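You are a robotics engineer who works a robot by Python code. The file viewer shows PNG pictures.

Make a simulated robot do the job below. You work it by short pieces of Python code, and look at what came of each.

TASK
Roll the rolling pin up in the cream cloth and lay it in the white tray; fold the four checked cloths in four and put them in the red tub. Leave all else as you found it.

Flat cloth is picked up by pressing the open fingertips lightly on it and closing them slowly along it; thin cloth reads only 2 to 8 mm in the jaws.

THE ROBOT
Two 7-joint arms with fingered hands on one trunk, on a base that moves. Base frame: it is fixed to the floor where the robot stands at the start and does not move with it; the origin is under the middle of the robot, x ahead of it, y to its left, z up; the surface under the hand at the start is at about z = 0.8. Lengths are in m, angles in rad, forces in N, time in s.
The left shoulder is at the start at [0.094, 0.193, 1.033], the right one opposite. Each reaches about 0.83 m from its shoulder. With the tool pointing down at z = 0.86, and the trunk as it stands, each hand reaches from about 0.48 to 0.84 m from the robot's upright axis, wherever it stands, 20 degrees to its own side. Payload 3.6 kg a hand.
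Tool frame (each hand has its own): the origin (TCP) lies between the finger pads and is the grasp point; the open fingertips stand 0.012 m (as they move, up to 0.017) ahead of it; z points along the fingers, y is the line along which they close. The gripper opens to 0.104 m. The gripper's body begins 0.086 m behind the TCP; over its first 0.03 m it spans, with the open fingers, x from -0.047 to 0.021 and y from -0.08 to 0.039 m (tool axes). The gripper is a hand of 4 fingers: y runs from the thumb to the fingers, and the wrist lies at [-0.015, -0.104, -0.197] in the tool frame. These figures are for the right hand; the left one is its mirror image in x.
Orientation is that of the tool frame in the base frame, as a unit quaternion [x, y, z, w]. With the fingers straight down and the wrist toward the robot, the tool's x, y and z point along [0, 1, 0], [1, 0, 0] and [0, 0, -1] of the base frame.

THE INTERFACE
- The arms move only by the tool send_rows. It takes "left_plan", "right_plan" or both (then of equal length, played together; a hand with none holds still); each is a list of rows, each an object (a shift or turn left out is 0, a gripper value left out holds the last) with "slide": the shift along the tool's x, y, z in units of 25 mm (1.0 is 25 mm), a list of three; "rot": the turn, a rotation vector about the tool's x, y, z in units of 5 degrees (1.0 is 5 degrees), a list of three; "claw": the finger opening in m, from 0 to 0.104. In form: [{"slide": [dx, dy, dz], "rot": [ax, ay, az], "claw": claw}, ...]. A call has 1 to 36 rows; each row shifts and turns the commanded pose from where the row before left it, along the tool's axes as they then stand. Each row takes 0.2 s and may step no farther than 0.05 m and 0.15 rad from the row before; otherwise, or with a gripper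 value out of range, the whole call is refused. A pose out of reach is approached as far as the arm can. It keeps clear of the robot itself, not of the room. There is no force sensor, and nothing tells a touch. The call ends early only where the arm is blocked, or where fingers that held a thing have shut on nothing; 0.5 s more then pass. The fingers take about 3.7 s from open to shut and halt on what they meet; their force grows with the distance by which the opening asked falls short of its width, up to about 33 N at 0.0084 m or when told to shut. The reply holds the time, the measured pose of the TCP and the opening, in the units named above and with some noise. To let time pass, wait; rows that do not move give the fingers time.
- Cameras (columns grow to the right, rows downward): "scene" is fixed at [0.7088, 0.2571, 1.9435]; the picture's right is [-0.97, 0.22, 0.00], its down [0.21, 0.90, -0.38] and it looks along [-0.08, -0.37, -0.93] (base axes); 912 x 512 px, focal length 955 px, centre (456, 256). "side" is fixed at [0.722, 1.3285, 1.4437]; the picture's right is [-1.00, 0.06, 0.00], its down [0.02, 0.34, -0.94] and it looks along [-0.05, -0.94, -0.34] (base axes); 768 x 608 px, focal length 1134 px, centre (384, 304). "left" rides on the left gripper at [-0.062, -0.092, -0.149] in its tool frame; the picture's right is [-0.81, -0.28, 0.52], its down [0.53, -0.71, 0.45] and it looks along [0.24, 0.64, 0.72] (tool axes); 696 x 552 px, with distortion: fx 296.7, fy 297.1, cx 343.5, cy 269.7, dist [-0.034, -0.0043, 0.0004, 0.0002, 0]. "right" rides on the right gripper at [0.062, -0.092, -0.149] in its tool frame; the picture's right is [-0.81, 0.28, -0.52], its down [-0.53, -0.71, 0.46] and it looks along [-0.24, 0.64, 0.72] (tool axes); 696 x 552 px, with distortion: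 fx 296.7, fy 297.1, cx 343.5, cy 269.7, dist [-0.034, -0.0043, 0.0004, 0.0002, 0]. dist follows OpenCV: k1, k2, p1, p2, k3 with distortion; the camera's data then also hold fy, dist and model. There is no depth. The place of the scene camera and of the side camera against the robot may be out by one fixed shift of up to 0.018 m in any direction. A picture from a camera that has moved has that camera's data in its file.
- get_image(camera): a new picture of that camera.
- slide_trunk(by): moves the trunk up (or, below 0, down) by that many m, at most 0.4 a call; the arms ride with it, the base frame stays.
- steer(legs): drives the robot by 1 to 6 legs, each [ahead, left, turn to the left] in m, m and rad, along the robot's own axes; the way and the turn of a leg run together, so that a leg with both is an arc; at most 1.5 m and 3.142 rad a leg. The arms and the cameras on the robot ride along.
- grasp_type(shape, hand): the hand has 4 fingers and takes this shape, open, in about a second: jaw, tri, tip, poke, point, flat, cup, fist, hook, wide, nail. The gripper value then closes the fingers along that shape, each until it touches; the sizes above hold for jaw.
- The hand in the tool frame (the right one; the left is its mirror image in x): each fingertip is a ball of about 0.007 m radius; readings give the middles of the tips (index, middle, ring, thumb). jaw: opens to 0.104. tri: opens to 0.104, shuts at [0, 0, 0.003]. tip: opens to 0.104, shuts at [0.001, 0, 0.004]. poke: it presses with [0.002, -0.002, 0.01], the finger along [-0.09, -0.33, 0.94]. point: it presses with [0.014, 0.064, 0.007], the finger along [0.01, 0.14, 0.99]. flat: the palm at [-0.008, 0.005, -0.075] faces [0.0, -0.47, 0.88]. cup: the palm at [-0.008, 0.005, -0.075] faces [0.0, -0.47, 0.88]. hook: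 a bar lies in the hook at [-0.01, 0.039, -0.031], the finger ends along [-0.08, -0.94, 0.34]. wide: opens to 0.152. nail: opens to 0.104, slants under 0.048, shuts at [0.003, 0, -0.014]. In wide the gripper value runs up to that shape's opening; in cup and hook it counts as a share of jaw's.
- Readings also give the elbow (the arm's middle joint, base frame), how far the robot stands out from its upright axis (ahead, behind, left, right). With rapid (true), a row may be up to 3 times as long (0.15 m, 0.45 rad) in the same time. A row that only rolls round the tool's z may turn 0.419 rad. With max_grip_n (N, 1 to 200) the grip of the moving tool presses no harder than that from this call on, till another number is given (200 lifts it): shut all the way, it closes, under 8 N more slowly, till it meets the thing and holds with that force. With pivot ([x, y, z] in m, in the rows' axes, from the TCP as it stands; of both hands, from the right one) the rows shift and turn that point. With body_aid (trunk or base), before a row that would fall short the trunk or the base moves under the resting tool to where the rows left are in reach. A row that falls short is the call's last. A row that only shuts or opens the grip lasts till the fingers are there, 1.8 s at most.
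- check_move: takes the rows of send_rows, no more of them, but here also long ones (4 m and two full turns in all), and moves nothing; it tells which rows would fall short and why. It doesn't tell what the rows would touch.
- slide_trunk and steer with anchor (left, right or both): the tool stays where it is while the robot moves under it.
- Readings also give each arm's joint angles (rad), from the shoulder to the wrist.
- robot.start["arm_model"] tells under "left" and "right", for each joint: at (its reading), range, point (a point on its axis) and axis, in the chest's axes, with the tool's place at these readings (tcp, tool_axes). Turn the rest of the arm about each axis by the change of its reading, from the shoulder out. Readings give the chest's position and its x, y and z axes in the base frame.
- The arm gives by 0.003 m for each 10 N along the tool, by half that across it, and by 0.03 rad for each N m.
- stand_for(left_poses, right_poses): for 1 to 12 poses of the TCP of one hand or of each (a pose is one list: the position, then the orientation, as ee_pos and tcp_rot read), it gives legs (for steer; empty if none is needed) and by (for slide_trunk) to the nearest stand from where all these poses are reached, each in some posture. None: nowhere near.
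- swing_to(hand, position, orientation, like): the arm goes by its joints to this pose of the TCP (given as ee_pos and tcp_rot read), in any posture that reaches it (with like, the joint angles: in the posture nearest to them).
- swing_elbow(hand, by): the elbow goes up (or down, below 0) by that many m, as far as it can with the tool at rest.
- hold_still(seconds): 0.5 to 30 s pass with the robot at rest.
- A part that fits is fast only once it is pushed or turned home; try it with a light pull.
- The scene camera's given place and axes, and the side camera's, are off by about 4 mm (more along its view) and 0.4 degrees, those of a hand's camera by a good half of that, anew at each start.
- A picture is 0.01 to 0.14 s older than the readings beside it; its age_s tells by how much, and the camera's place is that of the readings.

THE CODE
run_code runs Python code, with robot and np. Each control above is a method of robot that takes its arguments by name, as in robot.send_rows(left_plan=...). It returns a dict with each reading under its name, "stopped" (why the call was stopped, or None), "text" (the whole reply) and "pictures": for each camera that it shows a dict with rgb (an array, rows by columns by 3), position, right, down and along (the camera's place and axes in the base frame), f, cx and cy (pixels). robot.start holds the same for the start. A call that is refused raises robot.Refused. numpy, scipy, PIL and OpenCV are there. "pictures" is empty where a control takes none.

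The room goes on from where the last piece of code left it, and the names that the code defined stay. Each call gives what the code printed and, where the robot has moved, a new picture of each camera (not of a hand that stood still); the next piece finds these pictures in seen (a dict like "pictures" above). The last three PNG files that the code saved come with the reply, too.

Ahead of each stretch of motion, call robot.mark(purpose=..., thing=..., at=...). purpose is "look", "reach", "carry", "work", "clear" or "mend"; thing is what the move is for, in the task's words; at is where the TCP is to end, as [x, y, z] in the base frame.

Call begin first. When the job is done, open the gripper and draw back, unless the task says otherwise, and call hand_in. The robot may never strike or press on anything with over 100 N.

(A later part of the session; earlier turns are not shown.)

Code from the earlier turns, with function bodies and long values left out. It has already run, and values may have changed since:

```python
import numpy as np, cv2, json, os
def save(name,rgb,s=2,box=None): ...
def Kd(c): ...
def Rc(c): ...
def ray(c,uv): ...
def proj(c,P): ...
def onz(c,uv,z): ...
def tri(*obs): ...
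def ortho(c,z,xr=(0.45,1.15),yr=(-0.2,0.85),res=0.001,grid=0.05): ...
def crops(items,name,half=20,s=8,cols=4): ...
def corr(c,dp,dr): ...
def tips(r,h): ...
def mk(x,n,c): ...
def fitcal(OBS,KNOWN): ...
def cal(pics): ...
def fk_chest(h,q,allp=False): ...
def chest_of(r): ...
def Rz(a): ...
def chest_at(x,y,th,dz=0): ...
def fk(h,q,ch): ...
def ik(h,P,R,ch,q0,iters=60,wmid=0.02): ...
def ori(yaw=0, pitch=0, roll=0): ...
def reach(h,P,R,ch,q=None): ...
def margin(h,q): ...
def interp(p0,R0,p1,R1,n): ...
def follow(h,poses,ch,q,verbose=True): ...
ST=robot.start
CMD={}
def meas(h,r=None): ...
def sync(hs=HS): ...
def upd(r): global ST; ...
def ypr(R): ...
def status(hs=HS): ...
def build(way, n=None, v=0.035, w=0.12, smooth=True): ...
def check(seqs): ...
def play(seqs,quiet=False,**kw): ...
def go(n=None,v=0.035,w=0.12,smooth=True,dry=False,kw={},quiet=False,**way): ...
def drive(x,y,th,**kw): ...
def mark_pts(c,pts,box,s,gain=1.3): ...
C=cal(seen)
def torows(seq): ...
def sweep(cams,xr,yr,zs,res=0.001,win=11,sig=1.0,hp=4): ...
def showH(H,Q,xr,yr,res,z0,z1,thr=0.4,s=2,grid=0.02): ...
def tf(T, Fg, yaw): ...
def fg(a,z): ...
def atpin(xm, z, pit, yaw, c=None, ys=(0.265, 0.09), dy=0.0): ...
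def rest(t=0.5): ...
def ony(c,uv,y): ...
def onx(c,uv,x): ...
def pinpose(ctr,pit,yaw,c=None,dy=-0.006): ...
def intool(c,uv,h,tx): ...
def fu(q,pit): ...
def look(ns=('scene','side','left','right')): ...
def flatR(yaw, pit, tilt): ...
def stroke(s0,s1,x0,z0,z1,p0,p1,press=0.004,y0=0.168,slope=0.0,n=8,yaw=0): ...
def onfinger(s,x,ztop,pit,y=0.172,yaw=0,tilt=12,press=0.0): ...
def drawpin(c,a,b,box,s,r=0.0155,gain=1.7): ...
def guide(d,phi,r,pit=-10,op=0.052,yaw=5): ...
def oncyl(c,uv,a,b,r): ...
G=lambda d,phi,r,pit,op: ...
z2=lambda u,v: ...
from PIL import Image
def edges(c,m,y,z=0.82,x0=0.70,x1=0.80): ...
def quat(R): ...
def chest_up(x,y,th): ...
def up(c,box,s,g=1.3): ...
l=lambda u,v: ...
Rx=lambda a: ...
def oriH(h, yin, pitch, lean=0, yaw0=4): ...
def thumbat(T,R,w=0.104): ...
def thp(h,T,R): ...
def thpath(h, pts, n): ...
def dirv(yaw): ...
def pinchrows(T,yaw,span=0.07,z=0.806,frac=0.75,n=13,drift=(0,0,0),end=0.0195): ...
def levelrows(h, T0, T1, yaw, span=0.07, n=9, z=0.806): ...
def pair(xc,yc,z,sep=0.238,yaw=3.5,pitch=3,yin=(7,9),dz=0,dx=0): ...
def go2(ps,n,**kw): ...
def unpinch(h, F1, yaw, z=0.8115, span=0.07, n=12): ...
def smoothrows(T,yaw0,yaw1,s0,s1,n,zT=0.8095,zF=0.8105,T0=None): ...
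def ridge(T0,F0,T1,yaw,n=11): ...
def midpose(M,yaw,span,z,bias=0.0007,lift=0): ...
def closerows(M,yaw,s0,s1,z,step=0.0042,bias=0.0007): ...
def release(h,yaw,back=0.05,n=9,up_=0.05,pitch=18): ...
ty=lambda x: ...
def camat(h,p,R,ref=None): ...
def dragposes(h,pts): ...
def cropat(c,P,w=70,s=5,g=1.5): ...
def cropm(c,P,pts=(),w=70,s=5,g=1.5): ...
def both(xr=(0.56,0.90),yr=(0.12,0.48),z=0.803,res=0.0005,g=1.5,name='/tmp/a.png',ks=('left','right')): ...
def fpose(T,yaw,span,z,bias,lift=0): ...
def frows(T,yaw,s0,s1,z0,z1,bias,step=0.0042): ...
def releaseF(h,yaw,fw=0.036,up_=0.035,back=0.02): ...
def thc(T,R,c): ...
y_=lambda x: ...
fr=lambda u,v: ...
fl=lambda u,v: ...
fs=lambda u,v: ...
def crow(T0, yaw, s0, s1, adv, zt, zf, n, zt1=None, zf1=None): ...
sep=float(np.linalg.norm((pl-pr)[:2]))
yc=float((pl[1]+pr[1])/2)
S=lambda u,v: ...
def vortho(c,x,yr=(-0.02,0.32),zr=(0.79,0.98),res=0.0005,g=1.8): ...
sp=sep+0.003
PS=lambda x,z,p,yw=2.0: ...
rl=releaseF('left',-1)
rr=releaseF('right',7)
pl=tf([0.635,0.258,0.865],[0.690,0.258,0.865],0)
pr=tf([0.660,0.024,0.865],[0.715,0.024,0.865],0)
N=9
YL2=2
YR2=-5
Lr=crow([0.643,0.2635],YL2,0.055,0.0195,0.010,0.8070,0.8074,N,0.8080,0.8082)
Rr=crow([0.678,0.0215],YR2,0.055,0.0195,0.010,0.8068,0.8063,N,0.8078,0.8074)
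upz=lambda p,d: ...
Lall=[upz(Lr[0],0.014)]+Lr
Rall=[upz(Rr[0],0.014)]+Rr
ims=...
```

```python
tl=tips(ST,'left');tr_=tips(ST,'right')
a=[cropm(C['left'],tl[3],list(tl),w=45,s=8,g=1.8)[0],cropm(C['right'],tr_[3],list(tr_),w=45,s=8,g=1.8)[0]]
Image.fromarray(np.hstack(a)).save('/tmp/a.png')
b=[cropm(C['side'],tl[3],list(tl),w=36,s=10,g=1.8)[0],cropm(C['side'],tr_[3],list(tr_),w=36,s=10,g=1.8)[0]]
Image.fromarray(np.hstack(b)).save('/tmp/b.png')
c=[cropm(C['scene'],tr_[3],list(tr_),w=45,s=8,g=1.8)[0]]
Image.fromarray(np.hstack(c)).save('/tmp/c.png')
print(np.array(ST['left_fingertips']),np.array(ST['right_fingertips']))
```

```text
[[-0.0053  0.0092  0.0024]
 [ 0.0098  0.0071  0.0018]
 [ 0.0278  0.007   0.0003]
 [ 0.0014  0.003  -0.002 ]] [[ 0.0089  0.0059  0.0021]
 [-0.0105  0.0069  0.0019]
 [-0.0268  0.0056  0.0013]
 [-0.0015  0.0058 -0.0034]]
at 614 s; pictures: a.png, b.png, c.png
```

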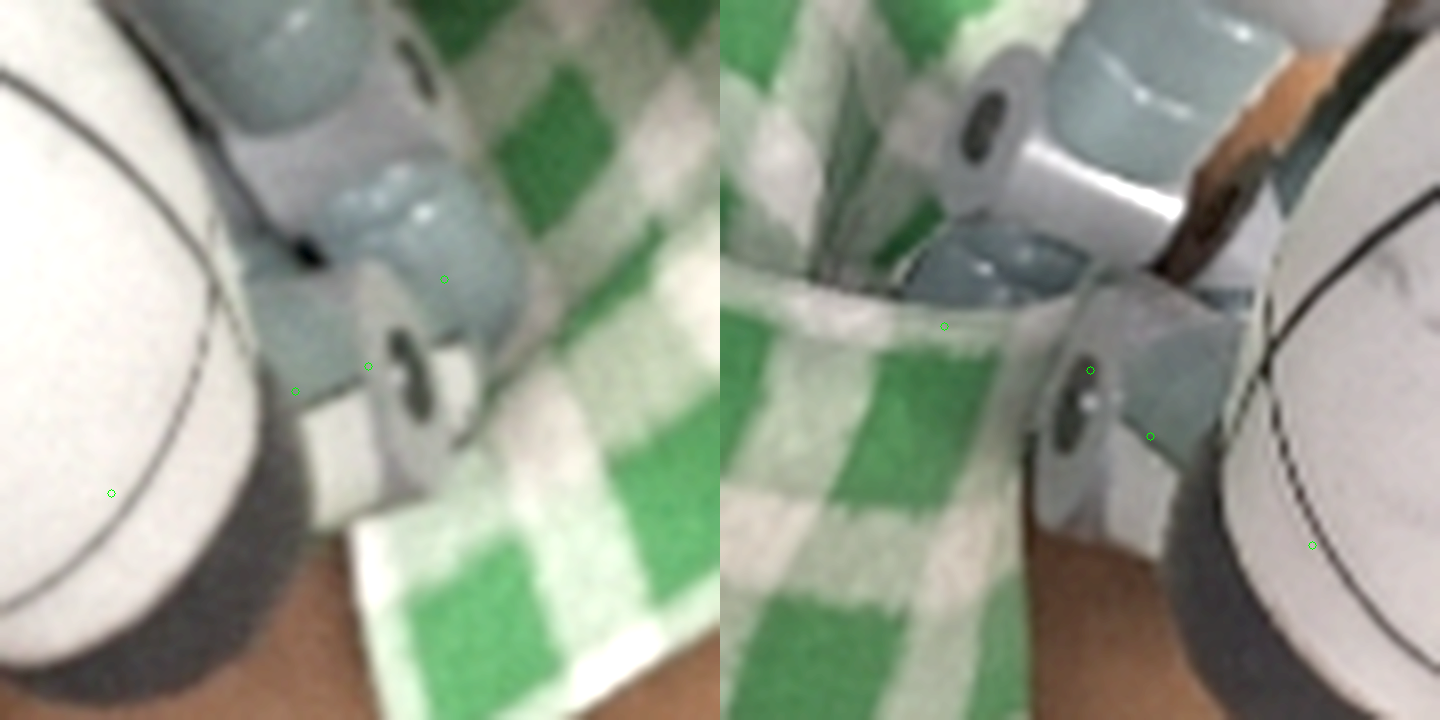

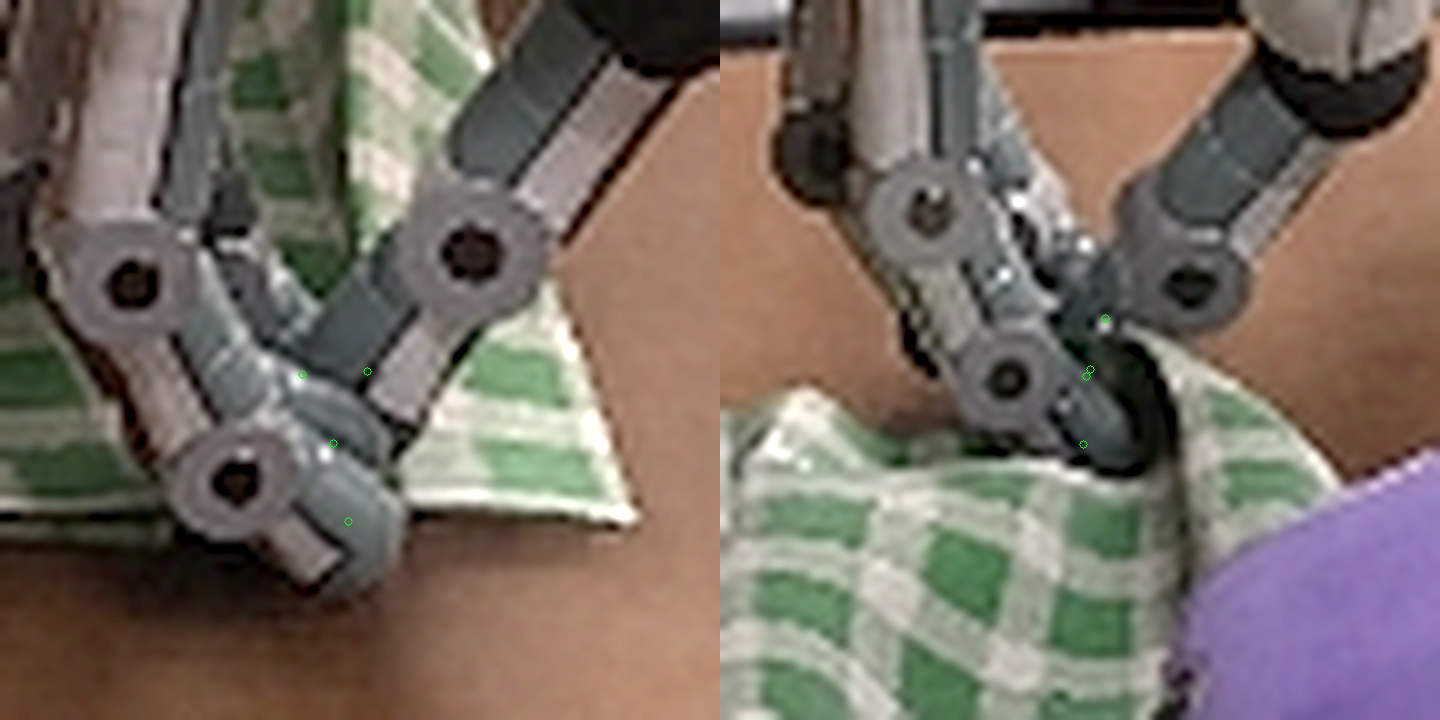

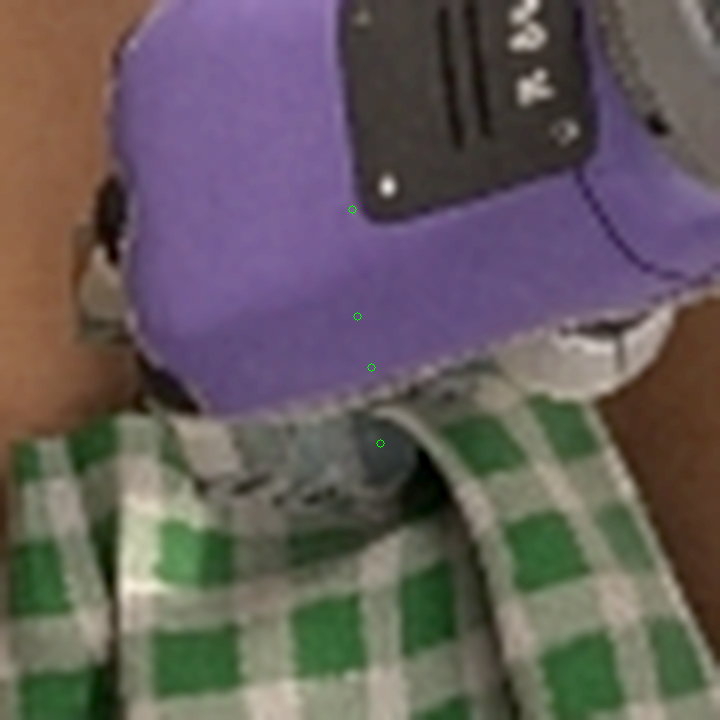

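```python
pl,Rl=CMD['left'];pr,Rr_=CMD['right']
robot.mark(purpose='work',thing='green checked cloth',at=[float(v) for v in pl+[0,0,0.022]])
go(left=[(pl,Rl,0.0)],right=[(pr,Rr_,0.0)],n=[1],smooth=False,kw=dict(max_grip_n=12))
go(left=[(pl+[0.003,0,0.022],Rl,0.0)],right=[(pr+[0.003,0.002,0.022],Rr_,0.0)],n=[3])
print(np.array(ST['left_fingertips']),np.array(ST['right_fingertips']))
look()
Image.fromarray(cropm(C['side'],[0.70,0.2,0.81],[],w=120,s=4)[0]).save('/tmp/c.png')
ims=[cropm(C['left'],tips(ST,'left')[3],[],w=110,s=3,g=1.7)[0],cropm(C['right'],tips(ST,'right')[3],[],w=110,s=3,g=1.7)[0]]
Image.fromarray(np.hstack(ims)).save('/tmp/b.png')
both((0.56,0.86),(-0.04,0.34),0.803,0.0005,1.5,'/tmp/a.png',('left','right'))
```

```text
rows 1
t=614.4 stopped=None base=[0.1148, 0.1236, 0.061]
  left [0.6638 0.2642 0.8123] ypr [ 2.2  3.9 -0.1] meas-cmd mm [1.3 0.  0.7] deg [-0.1 -0.4  0.2] w 0.0053 q [ 1.97  0.78 -1.39  2.08  0.75 -1.44  1.27] elb [0.421, 0.535, 0.98]
  right [0.6978 0.0196 0.8119] ypr [-4.7  1.8  0.2] meas-cmd mm [ 0.2 -0.2  0.8] deg [ 0.2 -0.1  0.3] w 0.0029 q [ 1.88  0.78 -1.25  2.   -2.4   1.54 -1.88] elb [0.465, -0.246, 0.962]
rows 3
t=615.5 stopped=None base=[0.1147, 0.1236, 0.061]
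  left [0.6658 0.2643 0.8319] ypr [2.1 3.6 0.1] meas-cmd mm [ 0.3  0.1 -1.7] deg [ 0.1 -0.1  0.1] w 0.0 q [ 2.    0.77 -1.36  2.08  0.8  -1.47  1.25] elb [0.424, 0.534, 0.988]
  right [0.7017 0.0216 0.8327] ypr [-4.7  1.7  0.2] meas-cmd mm [ 1.1 -0.2 -0.4] deg [ 0.1 -0.   0.3] w 0.0024 q [ 1.92  0.76 -1.23  1.98 -2.36  1.57 -1.9 ] elb [0.47, -0.242, 0.972]
[[-0.0081  0.0081  0.0039]
 [ 0.0108  0.0046  0.004 ]
 [ 0.0281  0.0032  0.0007]
 [-0.0004 -0.005   0.0017]] [[ 0.0081  0.0065  0.0035]
 [-0.0123  0.0077  0.0032]
 [-0.0265  0.0028  0.0009]
 [-0.0027  0.0064 -0.003 ]]
at 615 s; pictures: scene, right, left, side, c.png, b.png, a.png
```

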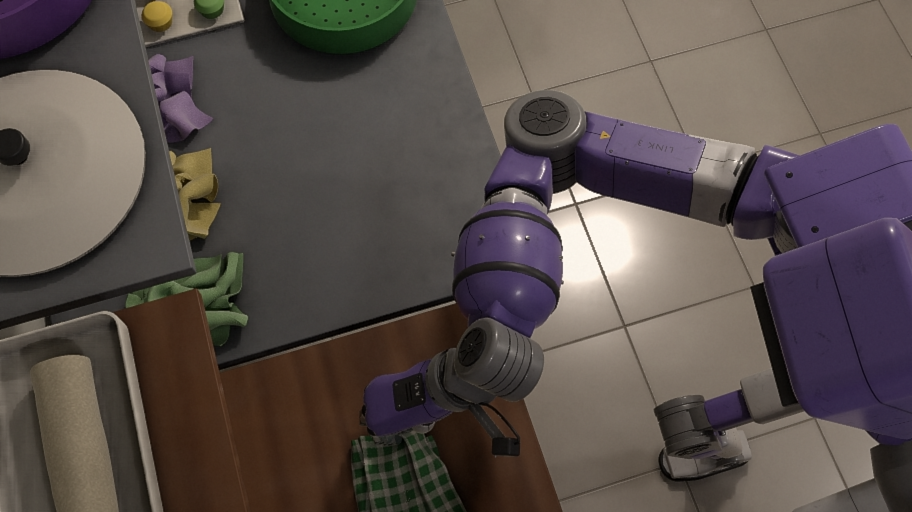

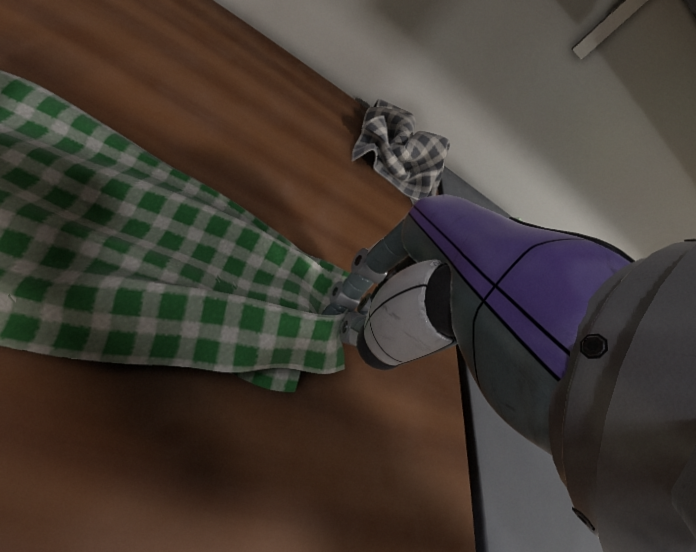

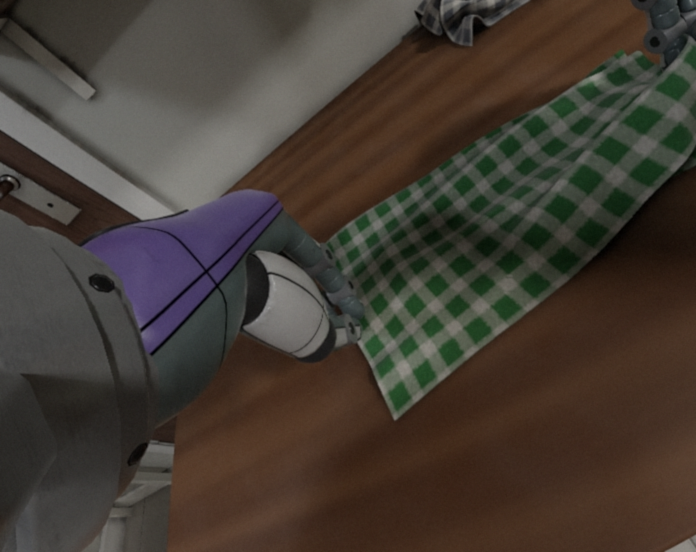

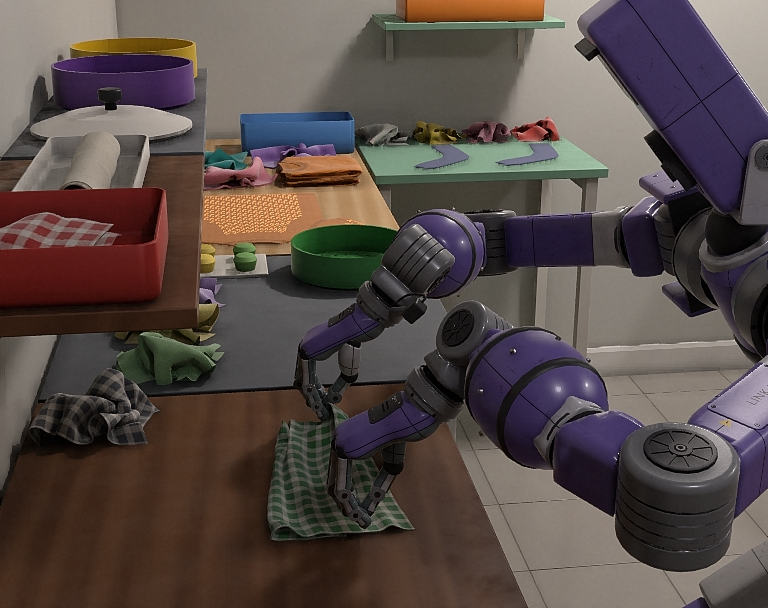

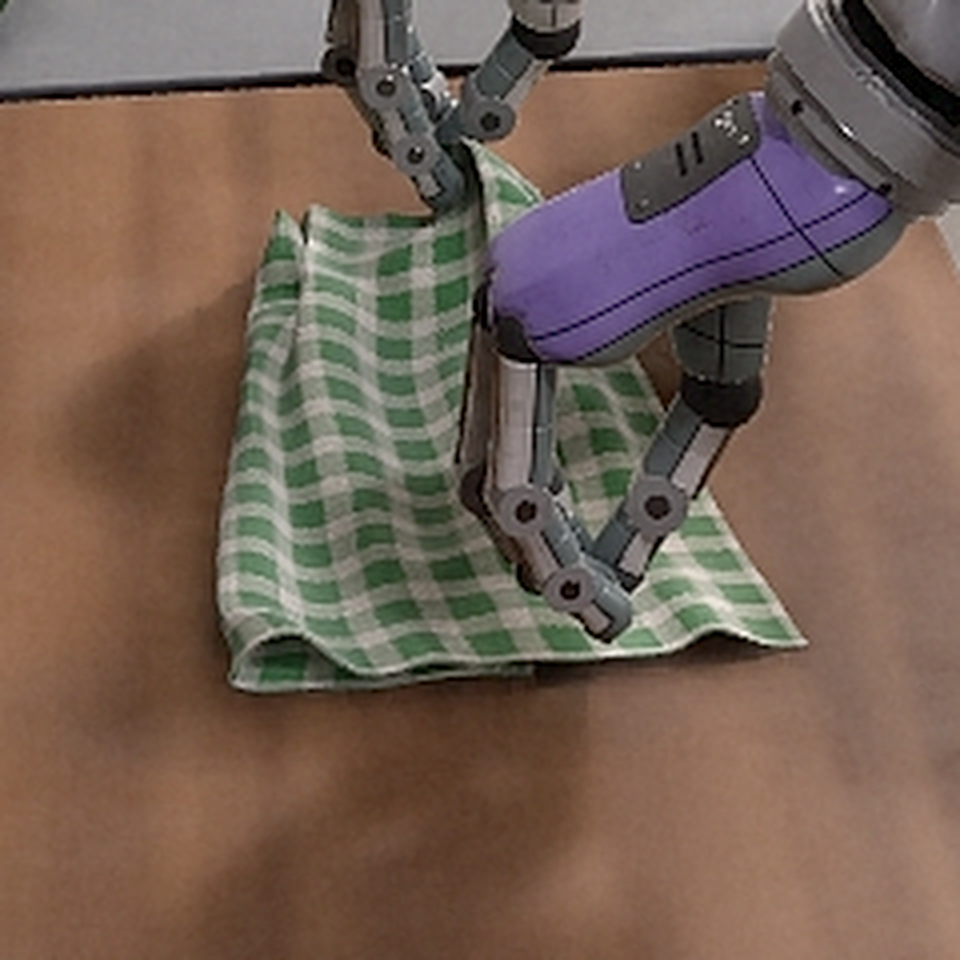

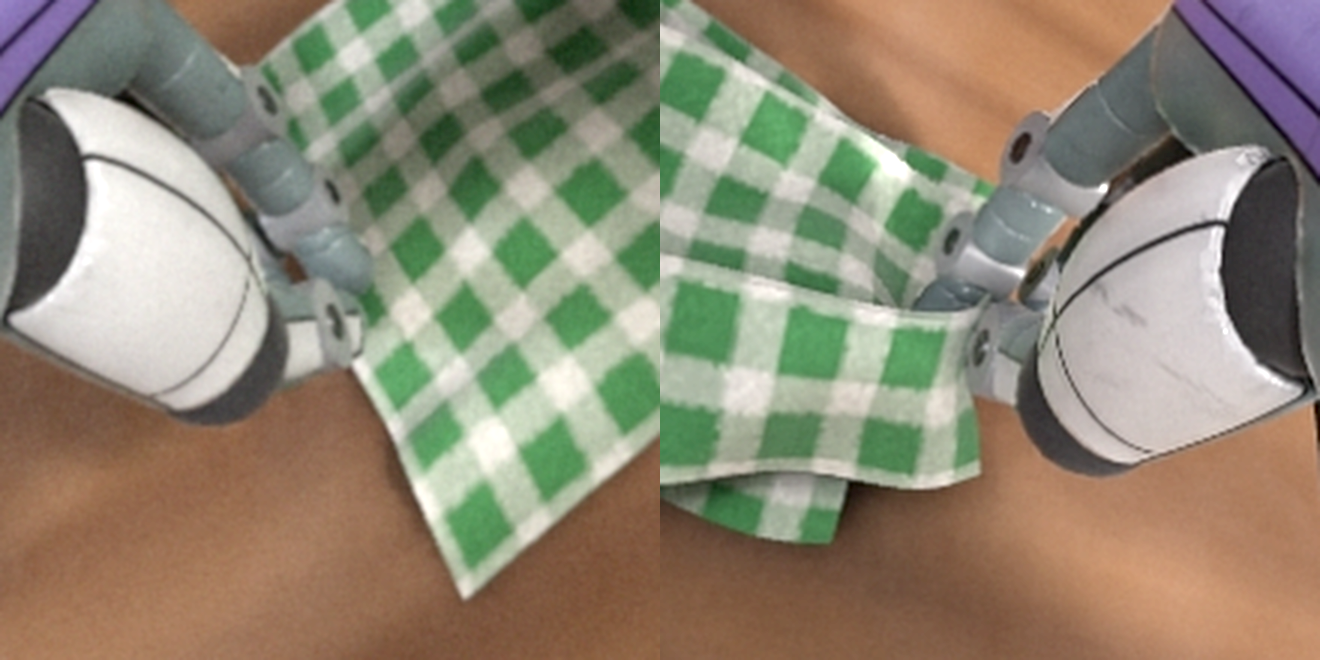

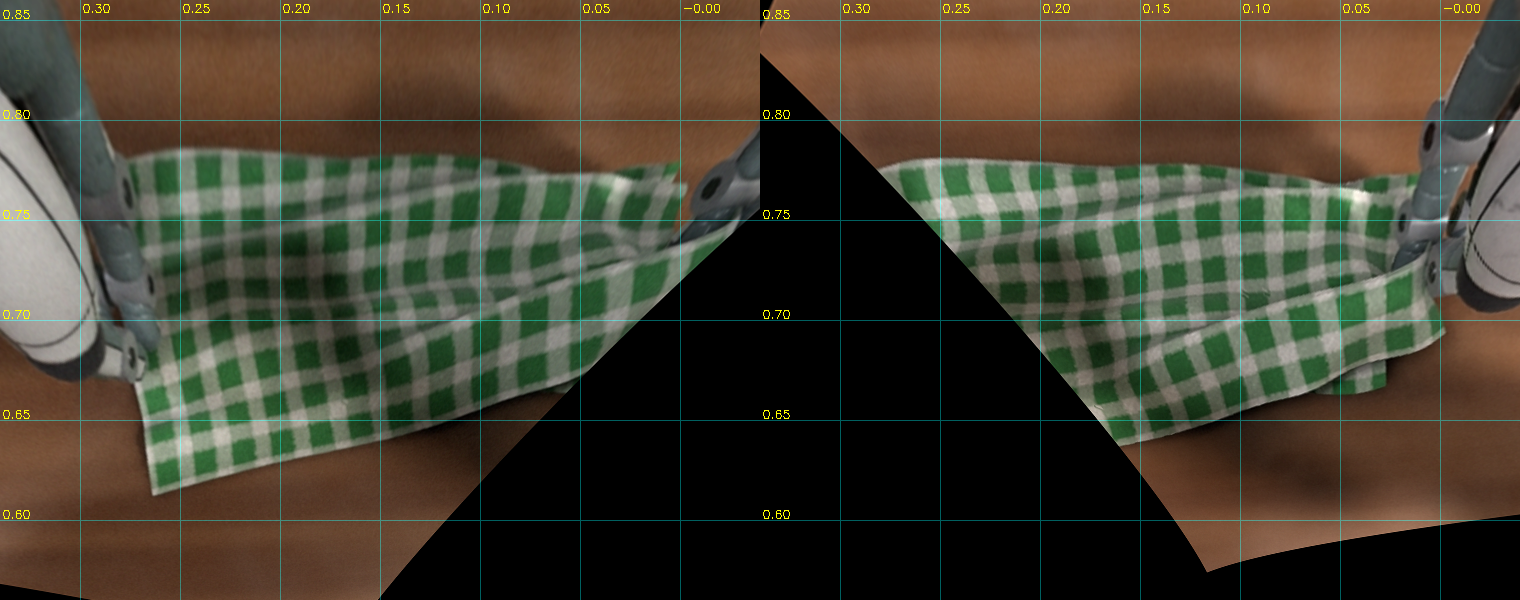

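```python
N=7;YL2=6
Lr=crow([0.622,0.2505],YL2,0.063,0.034,0.006,0.8070,0.8076,N,0.8072,0.8082)
Lall=[upz(Lr[0],0.016)]+Lr
robot.mark(purpose='reach',thing='green checked cloth',at=[float(v) for v in Lall[-1][0]])
go(left=Lall,n=[8,3]+[1]*N,smooth=False,kw=dict(max_grip_n=200))
print(tips(ST,'left'),np.array(ST['left_fingertips']),ST['right_width'])
look()
Image.fromarray(cropm(C['side'],[0.68,0.24,0.81],[],w=80,s=6)[0]).save('/tmp/c.png')
ims=[cropm(C['left'],tips(ST,'left')[3],[],w=110,s=3,g=1.7)[0],cropm(C['right'],tips(ST,'right')[3],[],w=110,s=3,g=1.7)[0]]
Image.fromarray(np.hstack(ims)).save('/tmp/b.png')
```

```text
rows 18
t=619.6 stopped=None base=[0.1148, 0.1236, 0.061]
  left [0.6465 0.2528 0.8123] ypr [ 6.   3.9 -0.2] meas-cmd mm [ 1.8 -0.1  1.1] deg [-0.1 -0.5 -0. ] w 0.0172 q [ 1.97  0.74 -1.4   2.14  0.72 -1.54  1.4 ] elb [0.428, 0.527, 0.978]
[[0.6605 0.2483 0.8095]
 [0.6613 0.2655 0.8102]
 [0.6563 0.2823 0.8133]
 [0.6401 0.2508 0.812 ]] [[-0.0059  0.0132  0.0037]
 [ 0.0111  0.0159  0.0031]
 [ 0.0283  0.0129 -0.0002]
 [-0.0013 -0.0066 -0.0001]] 0.0024
at 620 s; pictures: scene, left, side, c.png, b.png
```

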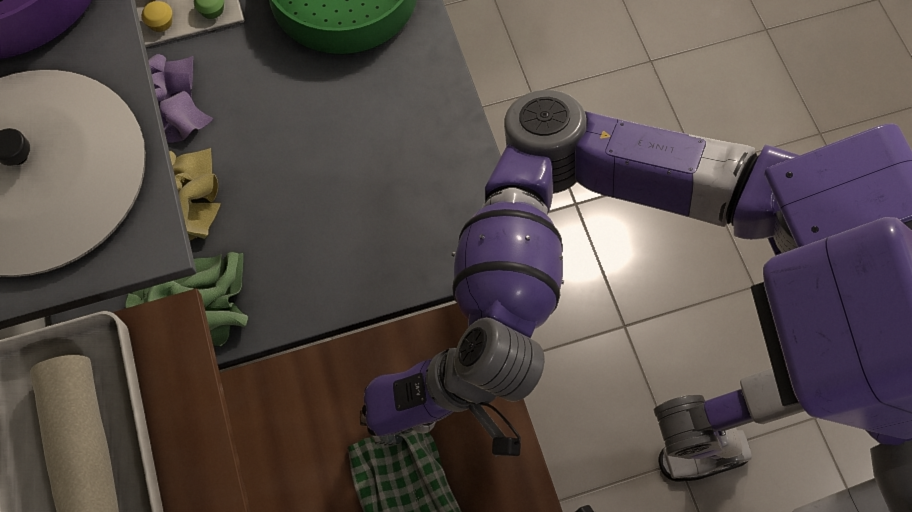

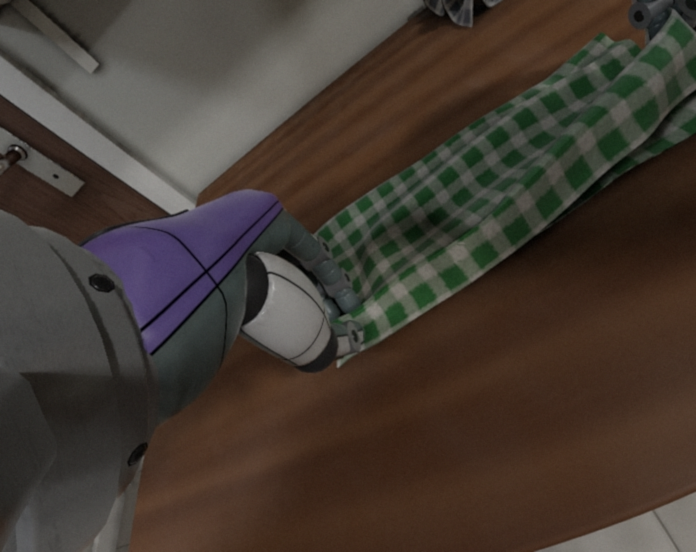

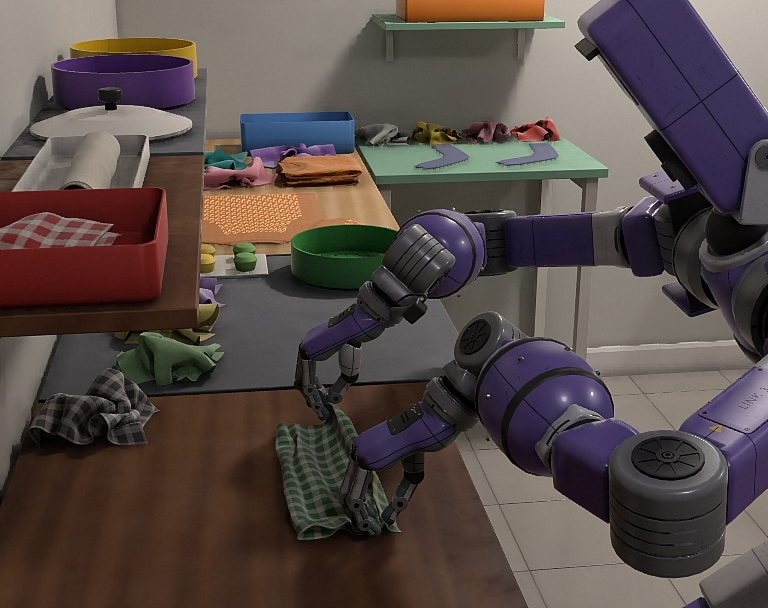

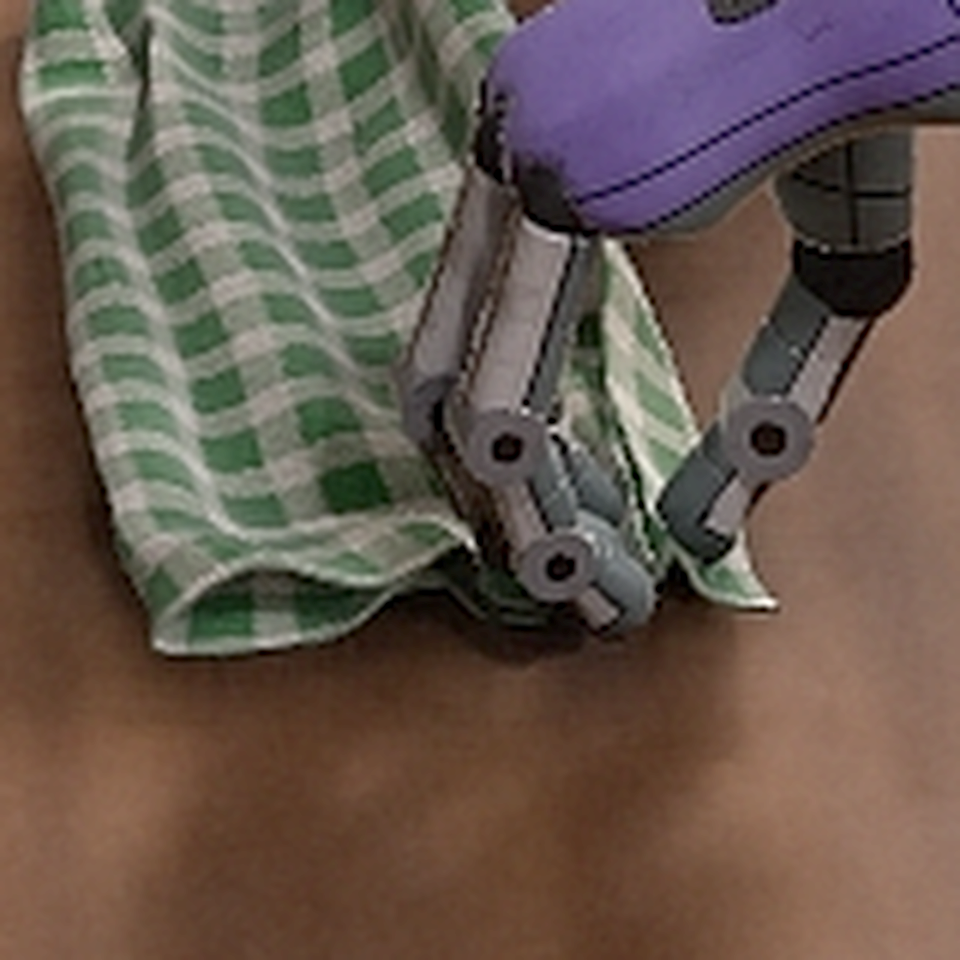

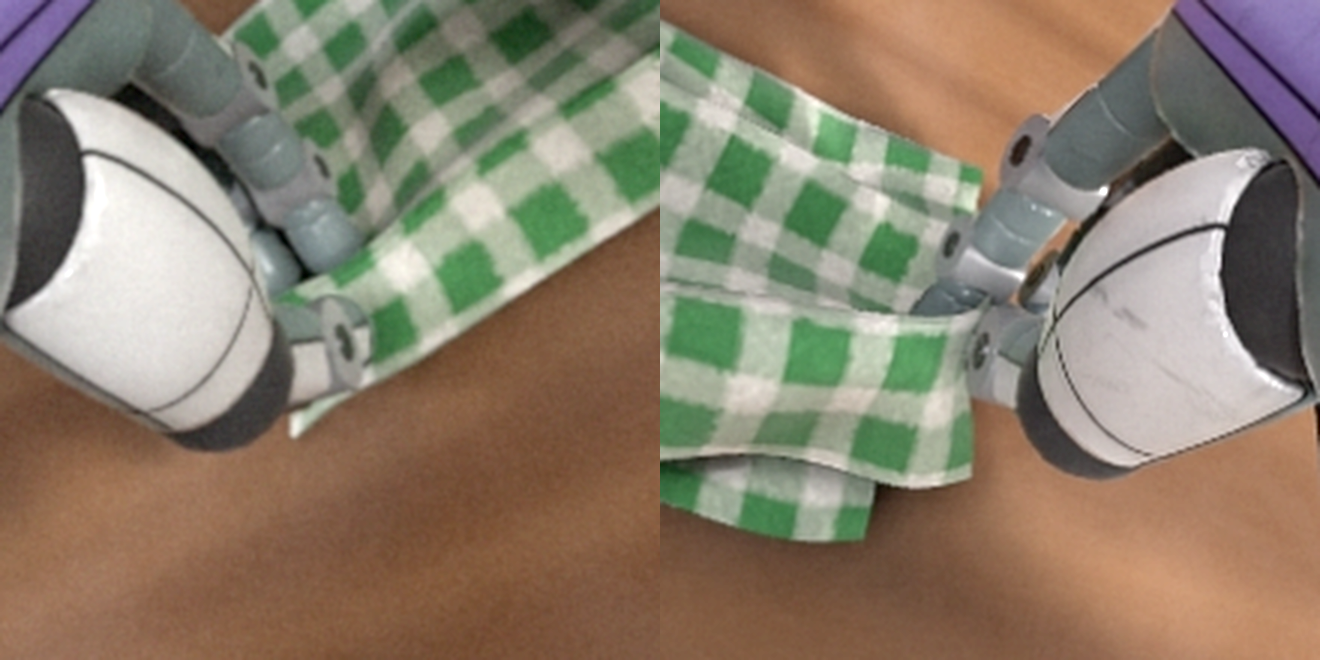

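```python
T=np.array([0.622,0.2505])+dirv(YL2)[:2]*0.006
Lr=crow(T,YL2,0.034,0.0195,0.008,0.8072,0.8082,3,0.8088,0.8092)[1:]
robot.mark(purpose='work',thing='green checked cloth',at=[0.79,0.255,0.925])
go(left=Lr+[(Lr[-1][0],Lr[-1][1],0.0)],n=[1,1,1,1],smooth=False,kw=dict(max_grip_n=12))
pl,Rl=CMD['left'];pr,Rr_=CMD['right']
go(left=[(pl+[0.006,0,0.03],Rl,0.0)],right=[(pr+[0.003,0.002,0.012],Rr_,0.0)],n=[3])
print(ST['left_width'],ST['right_width'])
look(('left','side'))
Image.fromarray(cropm(C['side'],[0.70,0.2,0.83],[],w=120,s=4)[0]).save('/tmp/c.png')
```

```text
rows 4
t=621.0 stopped=None base=[0.1147, 0.1236, 0.061]
  left [0.6471 0.2529 0.8124] ypr [6.  4.6 0. ] meas-cmd mm [ 1.7 -0.1 -0.1] deg [ 0.1 -0.6  0. ] w 0.0112 q [ 1.96  0.74 -1.41  2.14  0.71 -1.55  1.4 ] elb [0.428, 0.526, 0.977]
rows 3
t=622.0 stopped=None base=[0.1147, 0.1236, 0.061]
  left [0.6527 0.2536 0.8409] ypr [6.  4.2 0.1] meas-cmd mm [ 1.3  0.6 -1.6] deg [ 0.1 -0.2  0. ] w 0.0095 q [ 2.01  0.73 -1.36  2.13  0.78 -1.58  1.36] elb [0.432, 0.524, 0.99]
  right [0.7048 0.0241 0.8442] ypr [-4.7  1.7  0.2] meas-cmd mm [ 1.2  0.3 -0.9] deg [ 0.1 -0.   0.3] w 0.0024 q [ 1.94  0.75 -1.22  1.97 -2.34  1.59 -1.91] elb [0.473, -0.239, 0.977]
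0.0095 0.0024
at 622 s; pictures: scene, right, left, side, c.png
```

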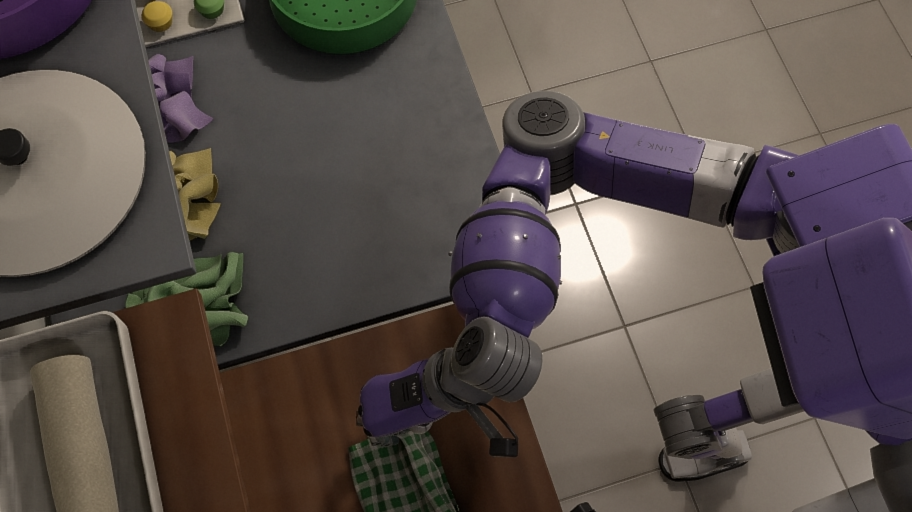

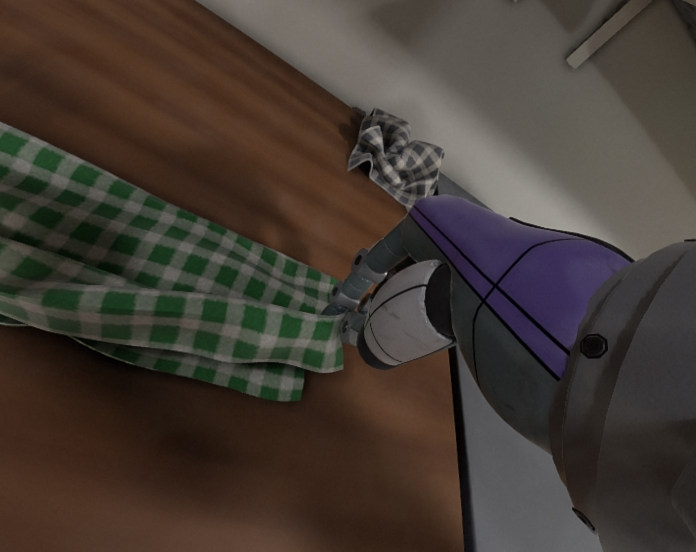

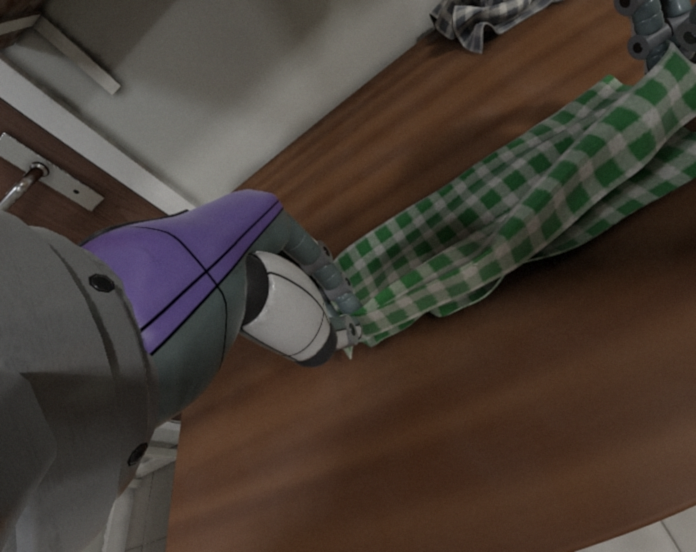

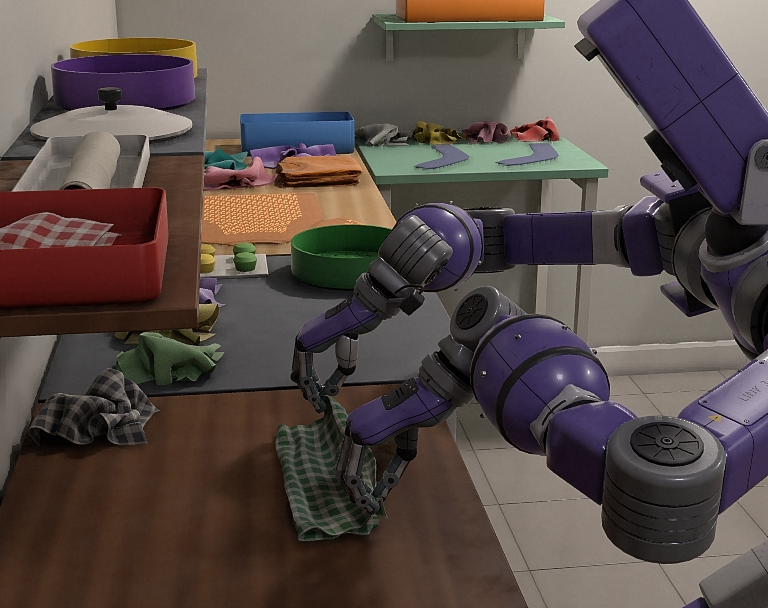

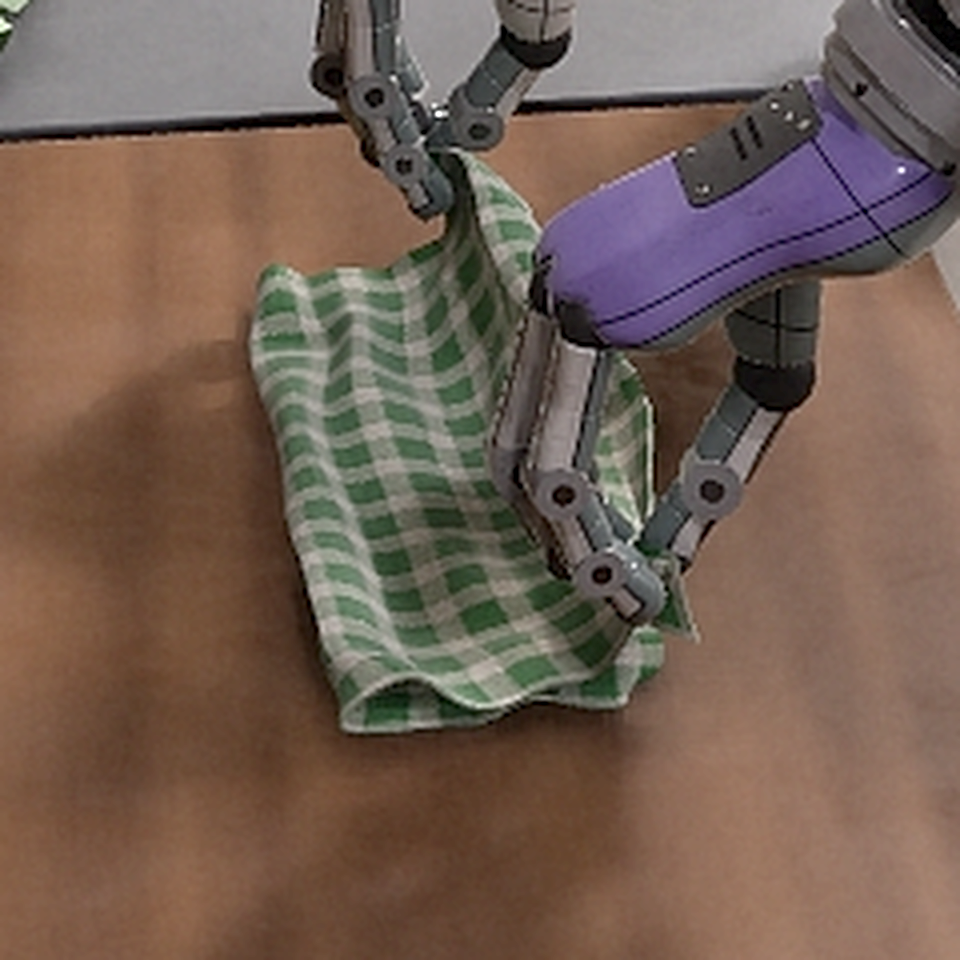

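```python
Lp=lambda x,y,z,yw,p:(np.array([x,y,z]),ori(yw,p),0.0)
robot.mark(purpose='work',thing='green checked cloth',at=[0.775,0.258,0.935])
go(left=[Lp(0.675,0.255,0.890,5,4),Lp(0.725,0.257,0.925,3,3),Lp(0.775,0.258,0.935,2,2)],right=[Lp(0.715,0.024,0.885,-4,3),Lp(0.745,0.024,0.918,-2,3),Lp(0.785,0.024,0.930,0,2)],n=[3,3,3])
look()
both((0.58,0.86),(-0.04,0.34),0.803,0.0005,1.6,'/tmp/a.png',('left','right'))
Image.fromarray(cropm(C['side'],[0.73,0.2,0.85],[],w=120,s=4)[0]).save('/tmp/c.png')
```

```text
rows 9
t=624.5 stopped=None base=[0.1148, 0.1236, 0.061]
  left [0.7766 0.2588 0.9334] ypr [1.9 2.3 0.1] meas-cmd mm [ 1.6  0.8 -1.6] deg [ 0.1 -0.3 -0.1] w 0.0088 q [ 2.21  0.52 -1.27  1.5   1.   -1.45  0.9 ] elb [0.473, 0.47, 1.042]
  right [0.7858 0.0241 0.9289] ypr [ 0.   2.3 -0.2] meas-cmd mm [ 0.8  0.1 -1.1] deg [-0.2 -0.3 -0. ] w 0.0022 q [ 2.12  0.61 -1.16  1.56 -2.2   1.52 -2.24] elb [0.501, -0.201, 1.022]
at 625 s; pictures: scene, right, left, side, a.png, c.png
```

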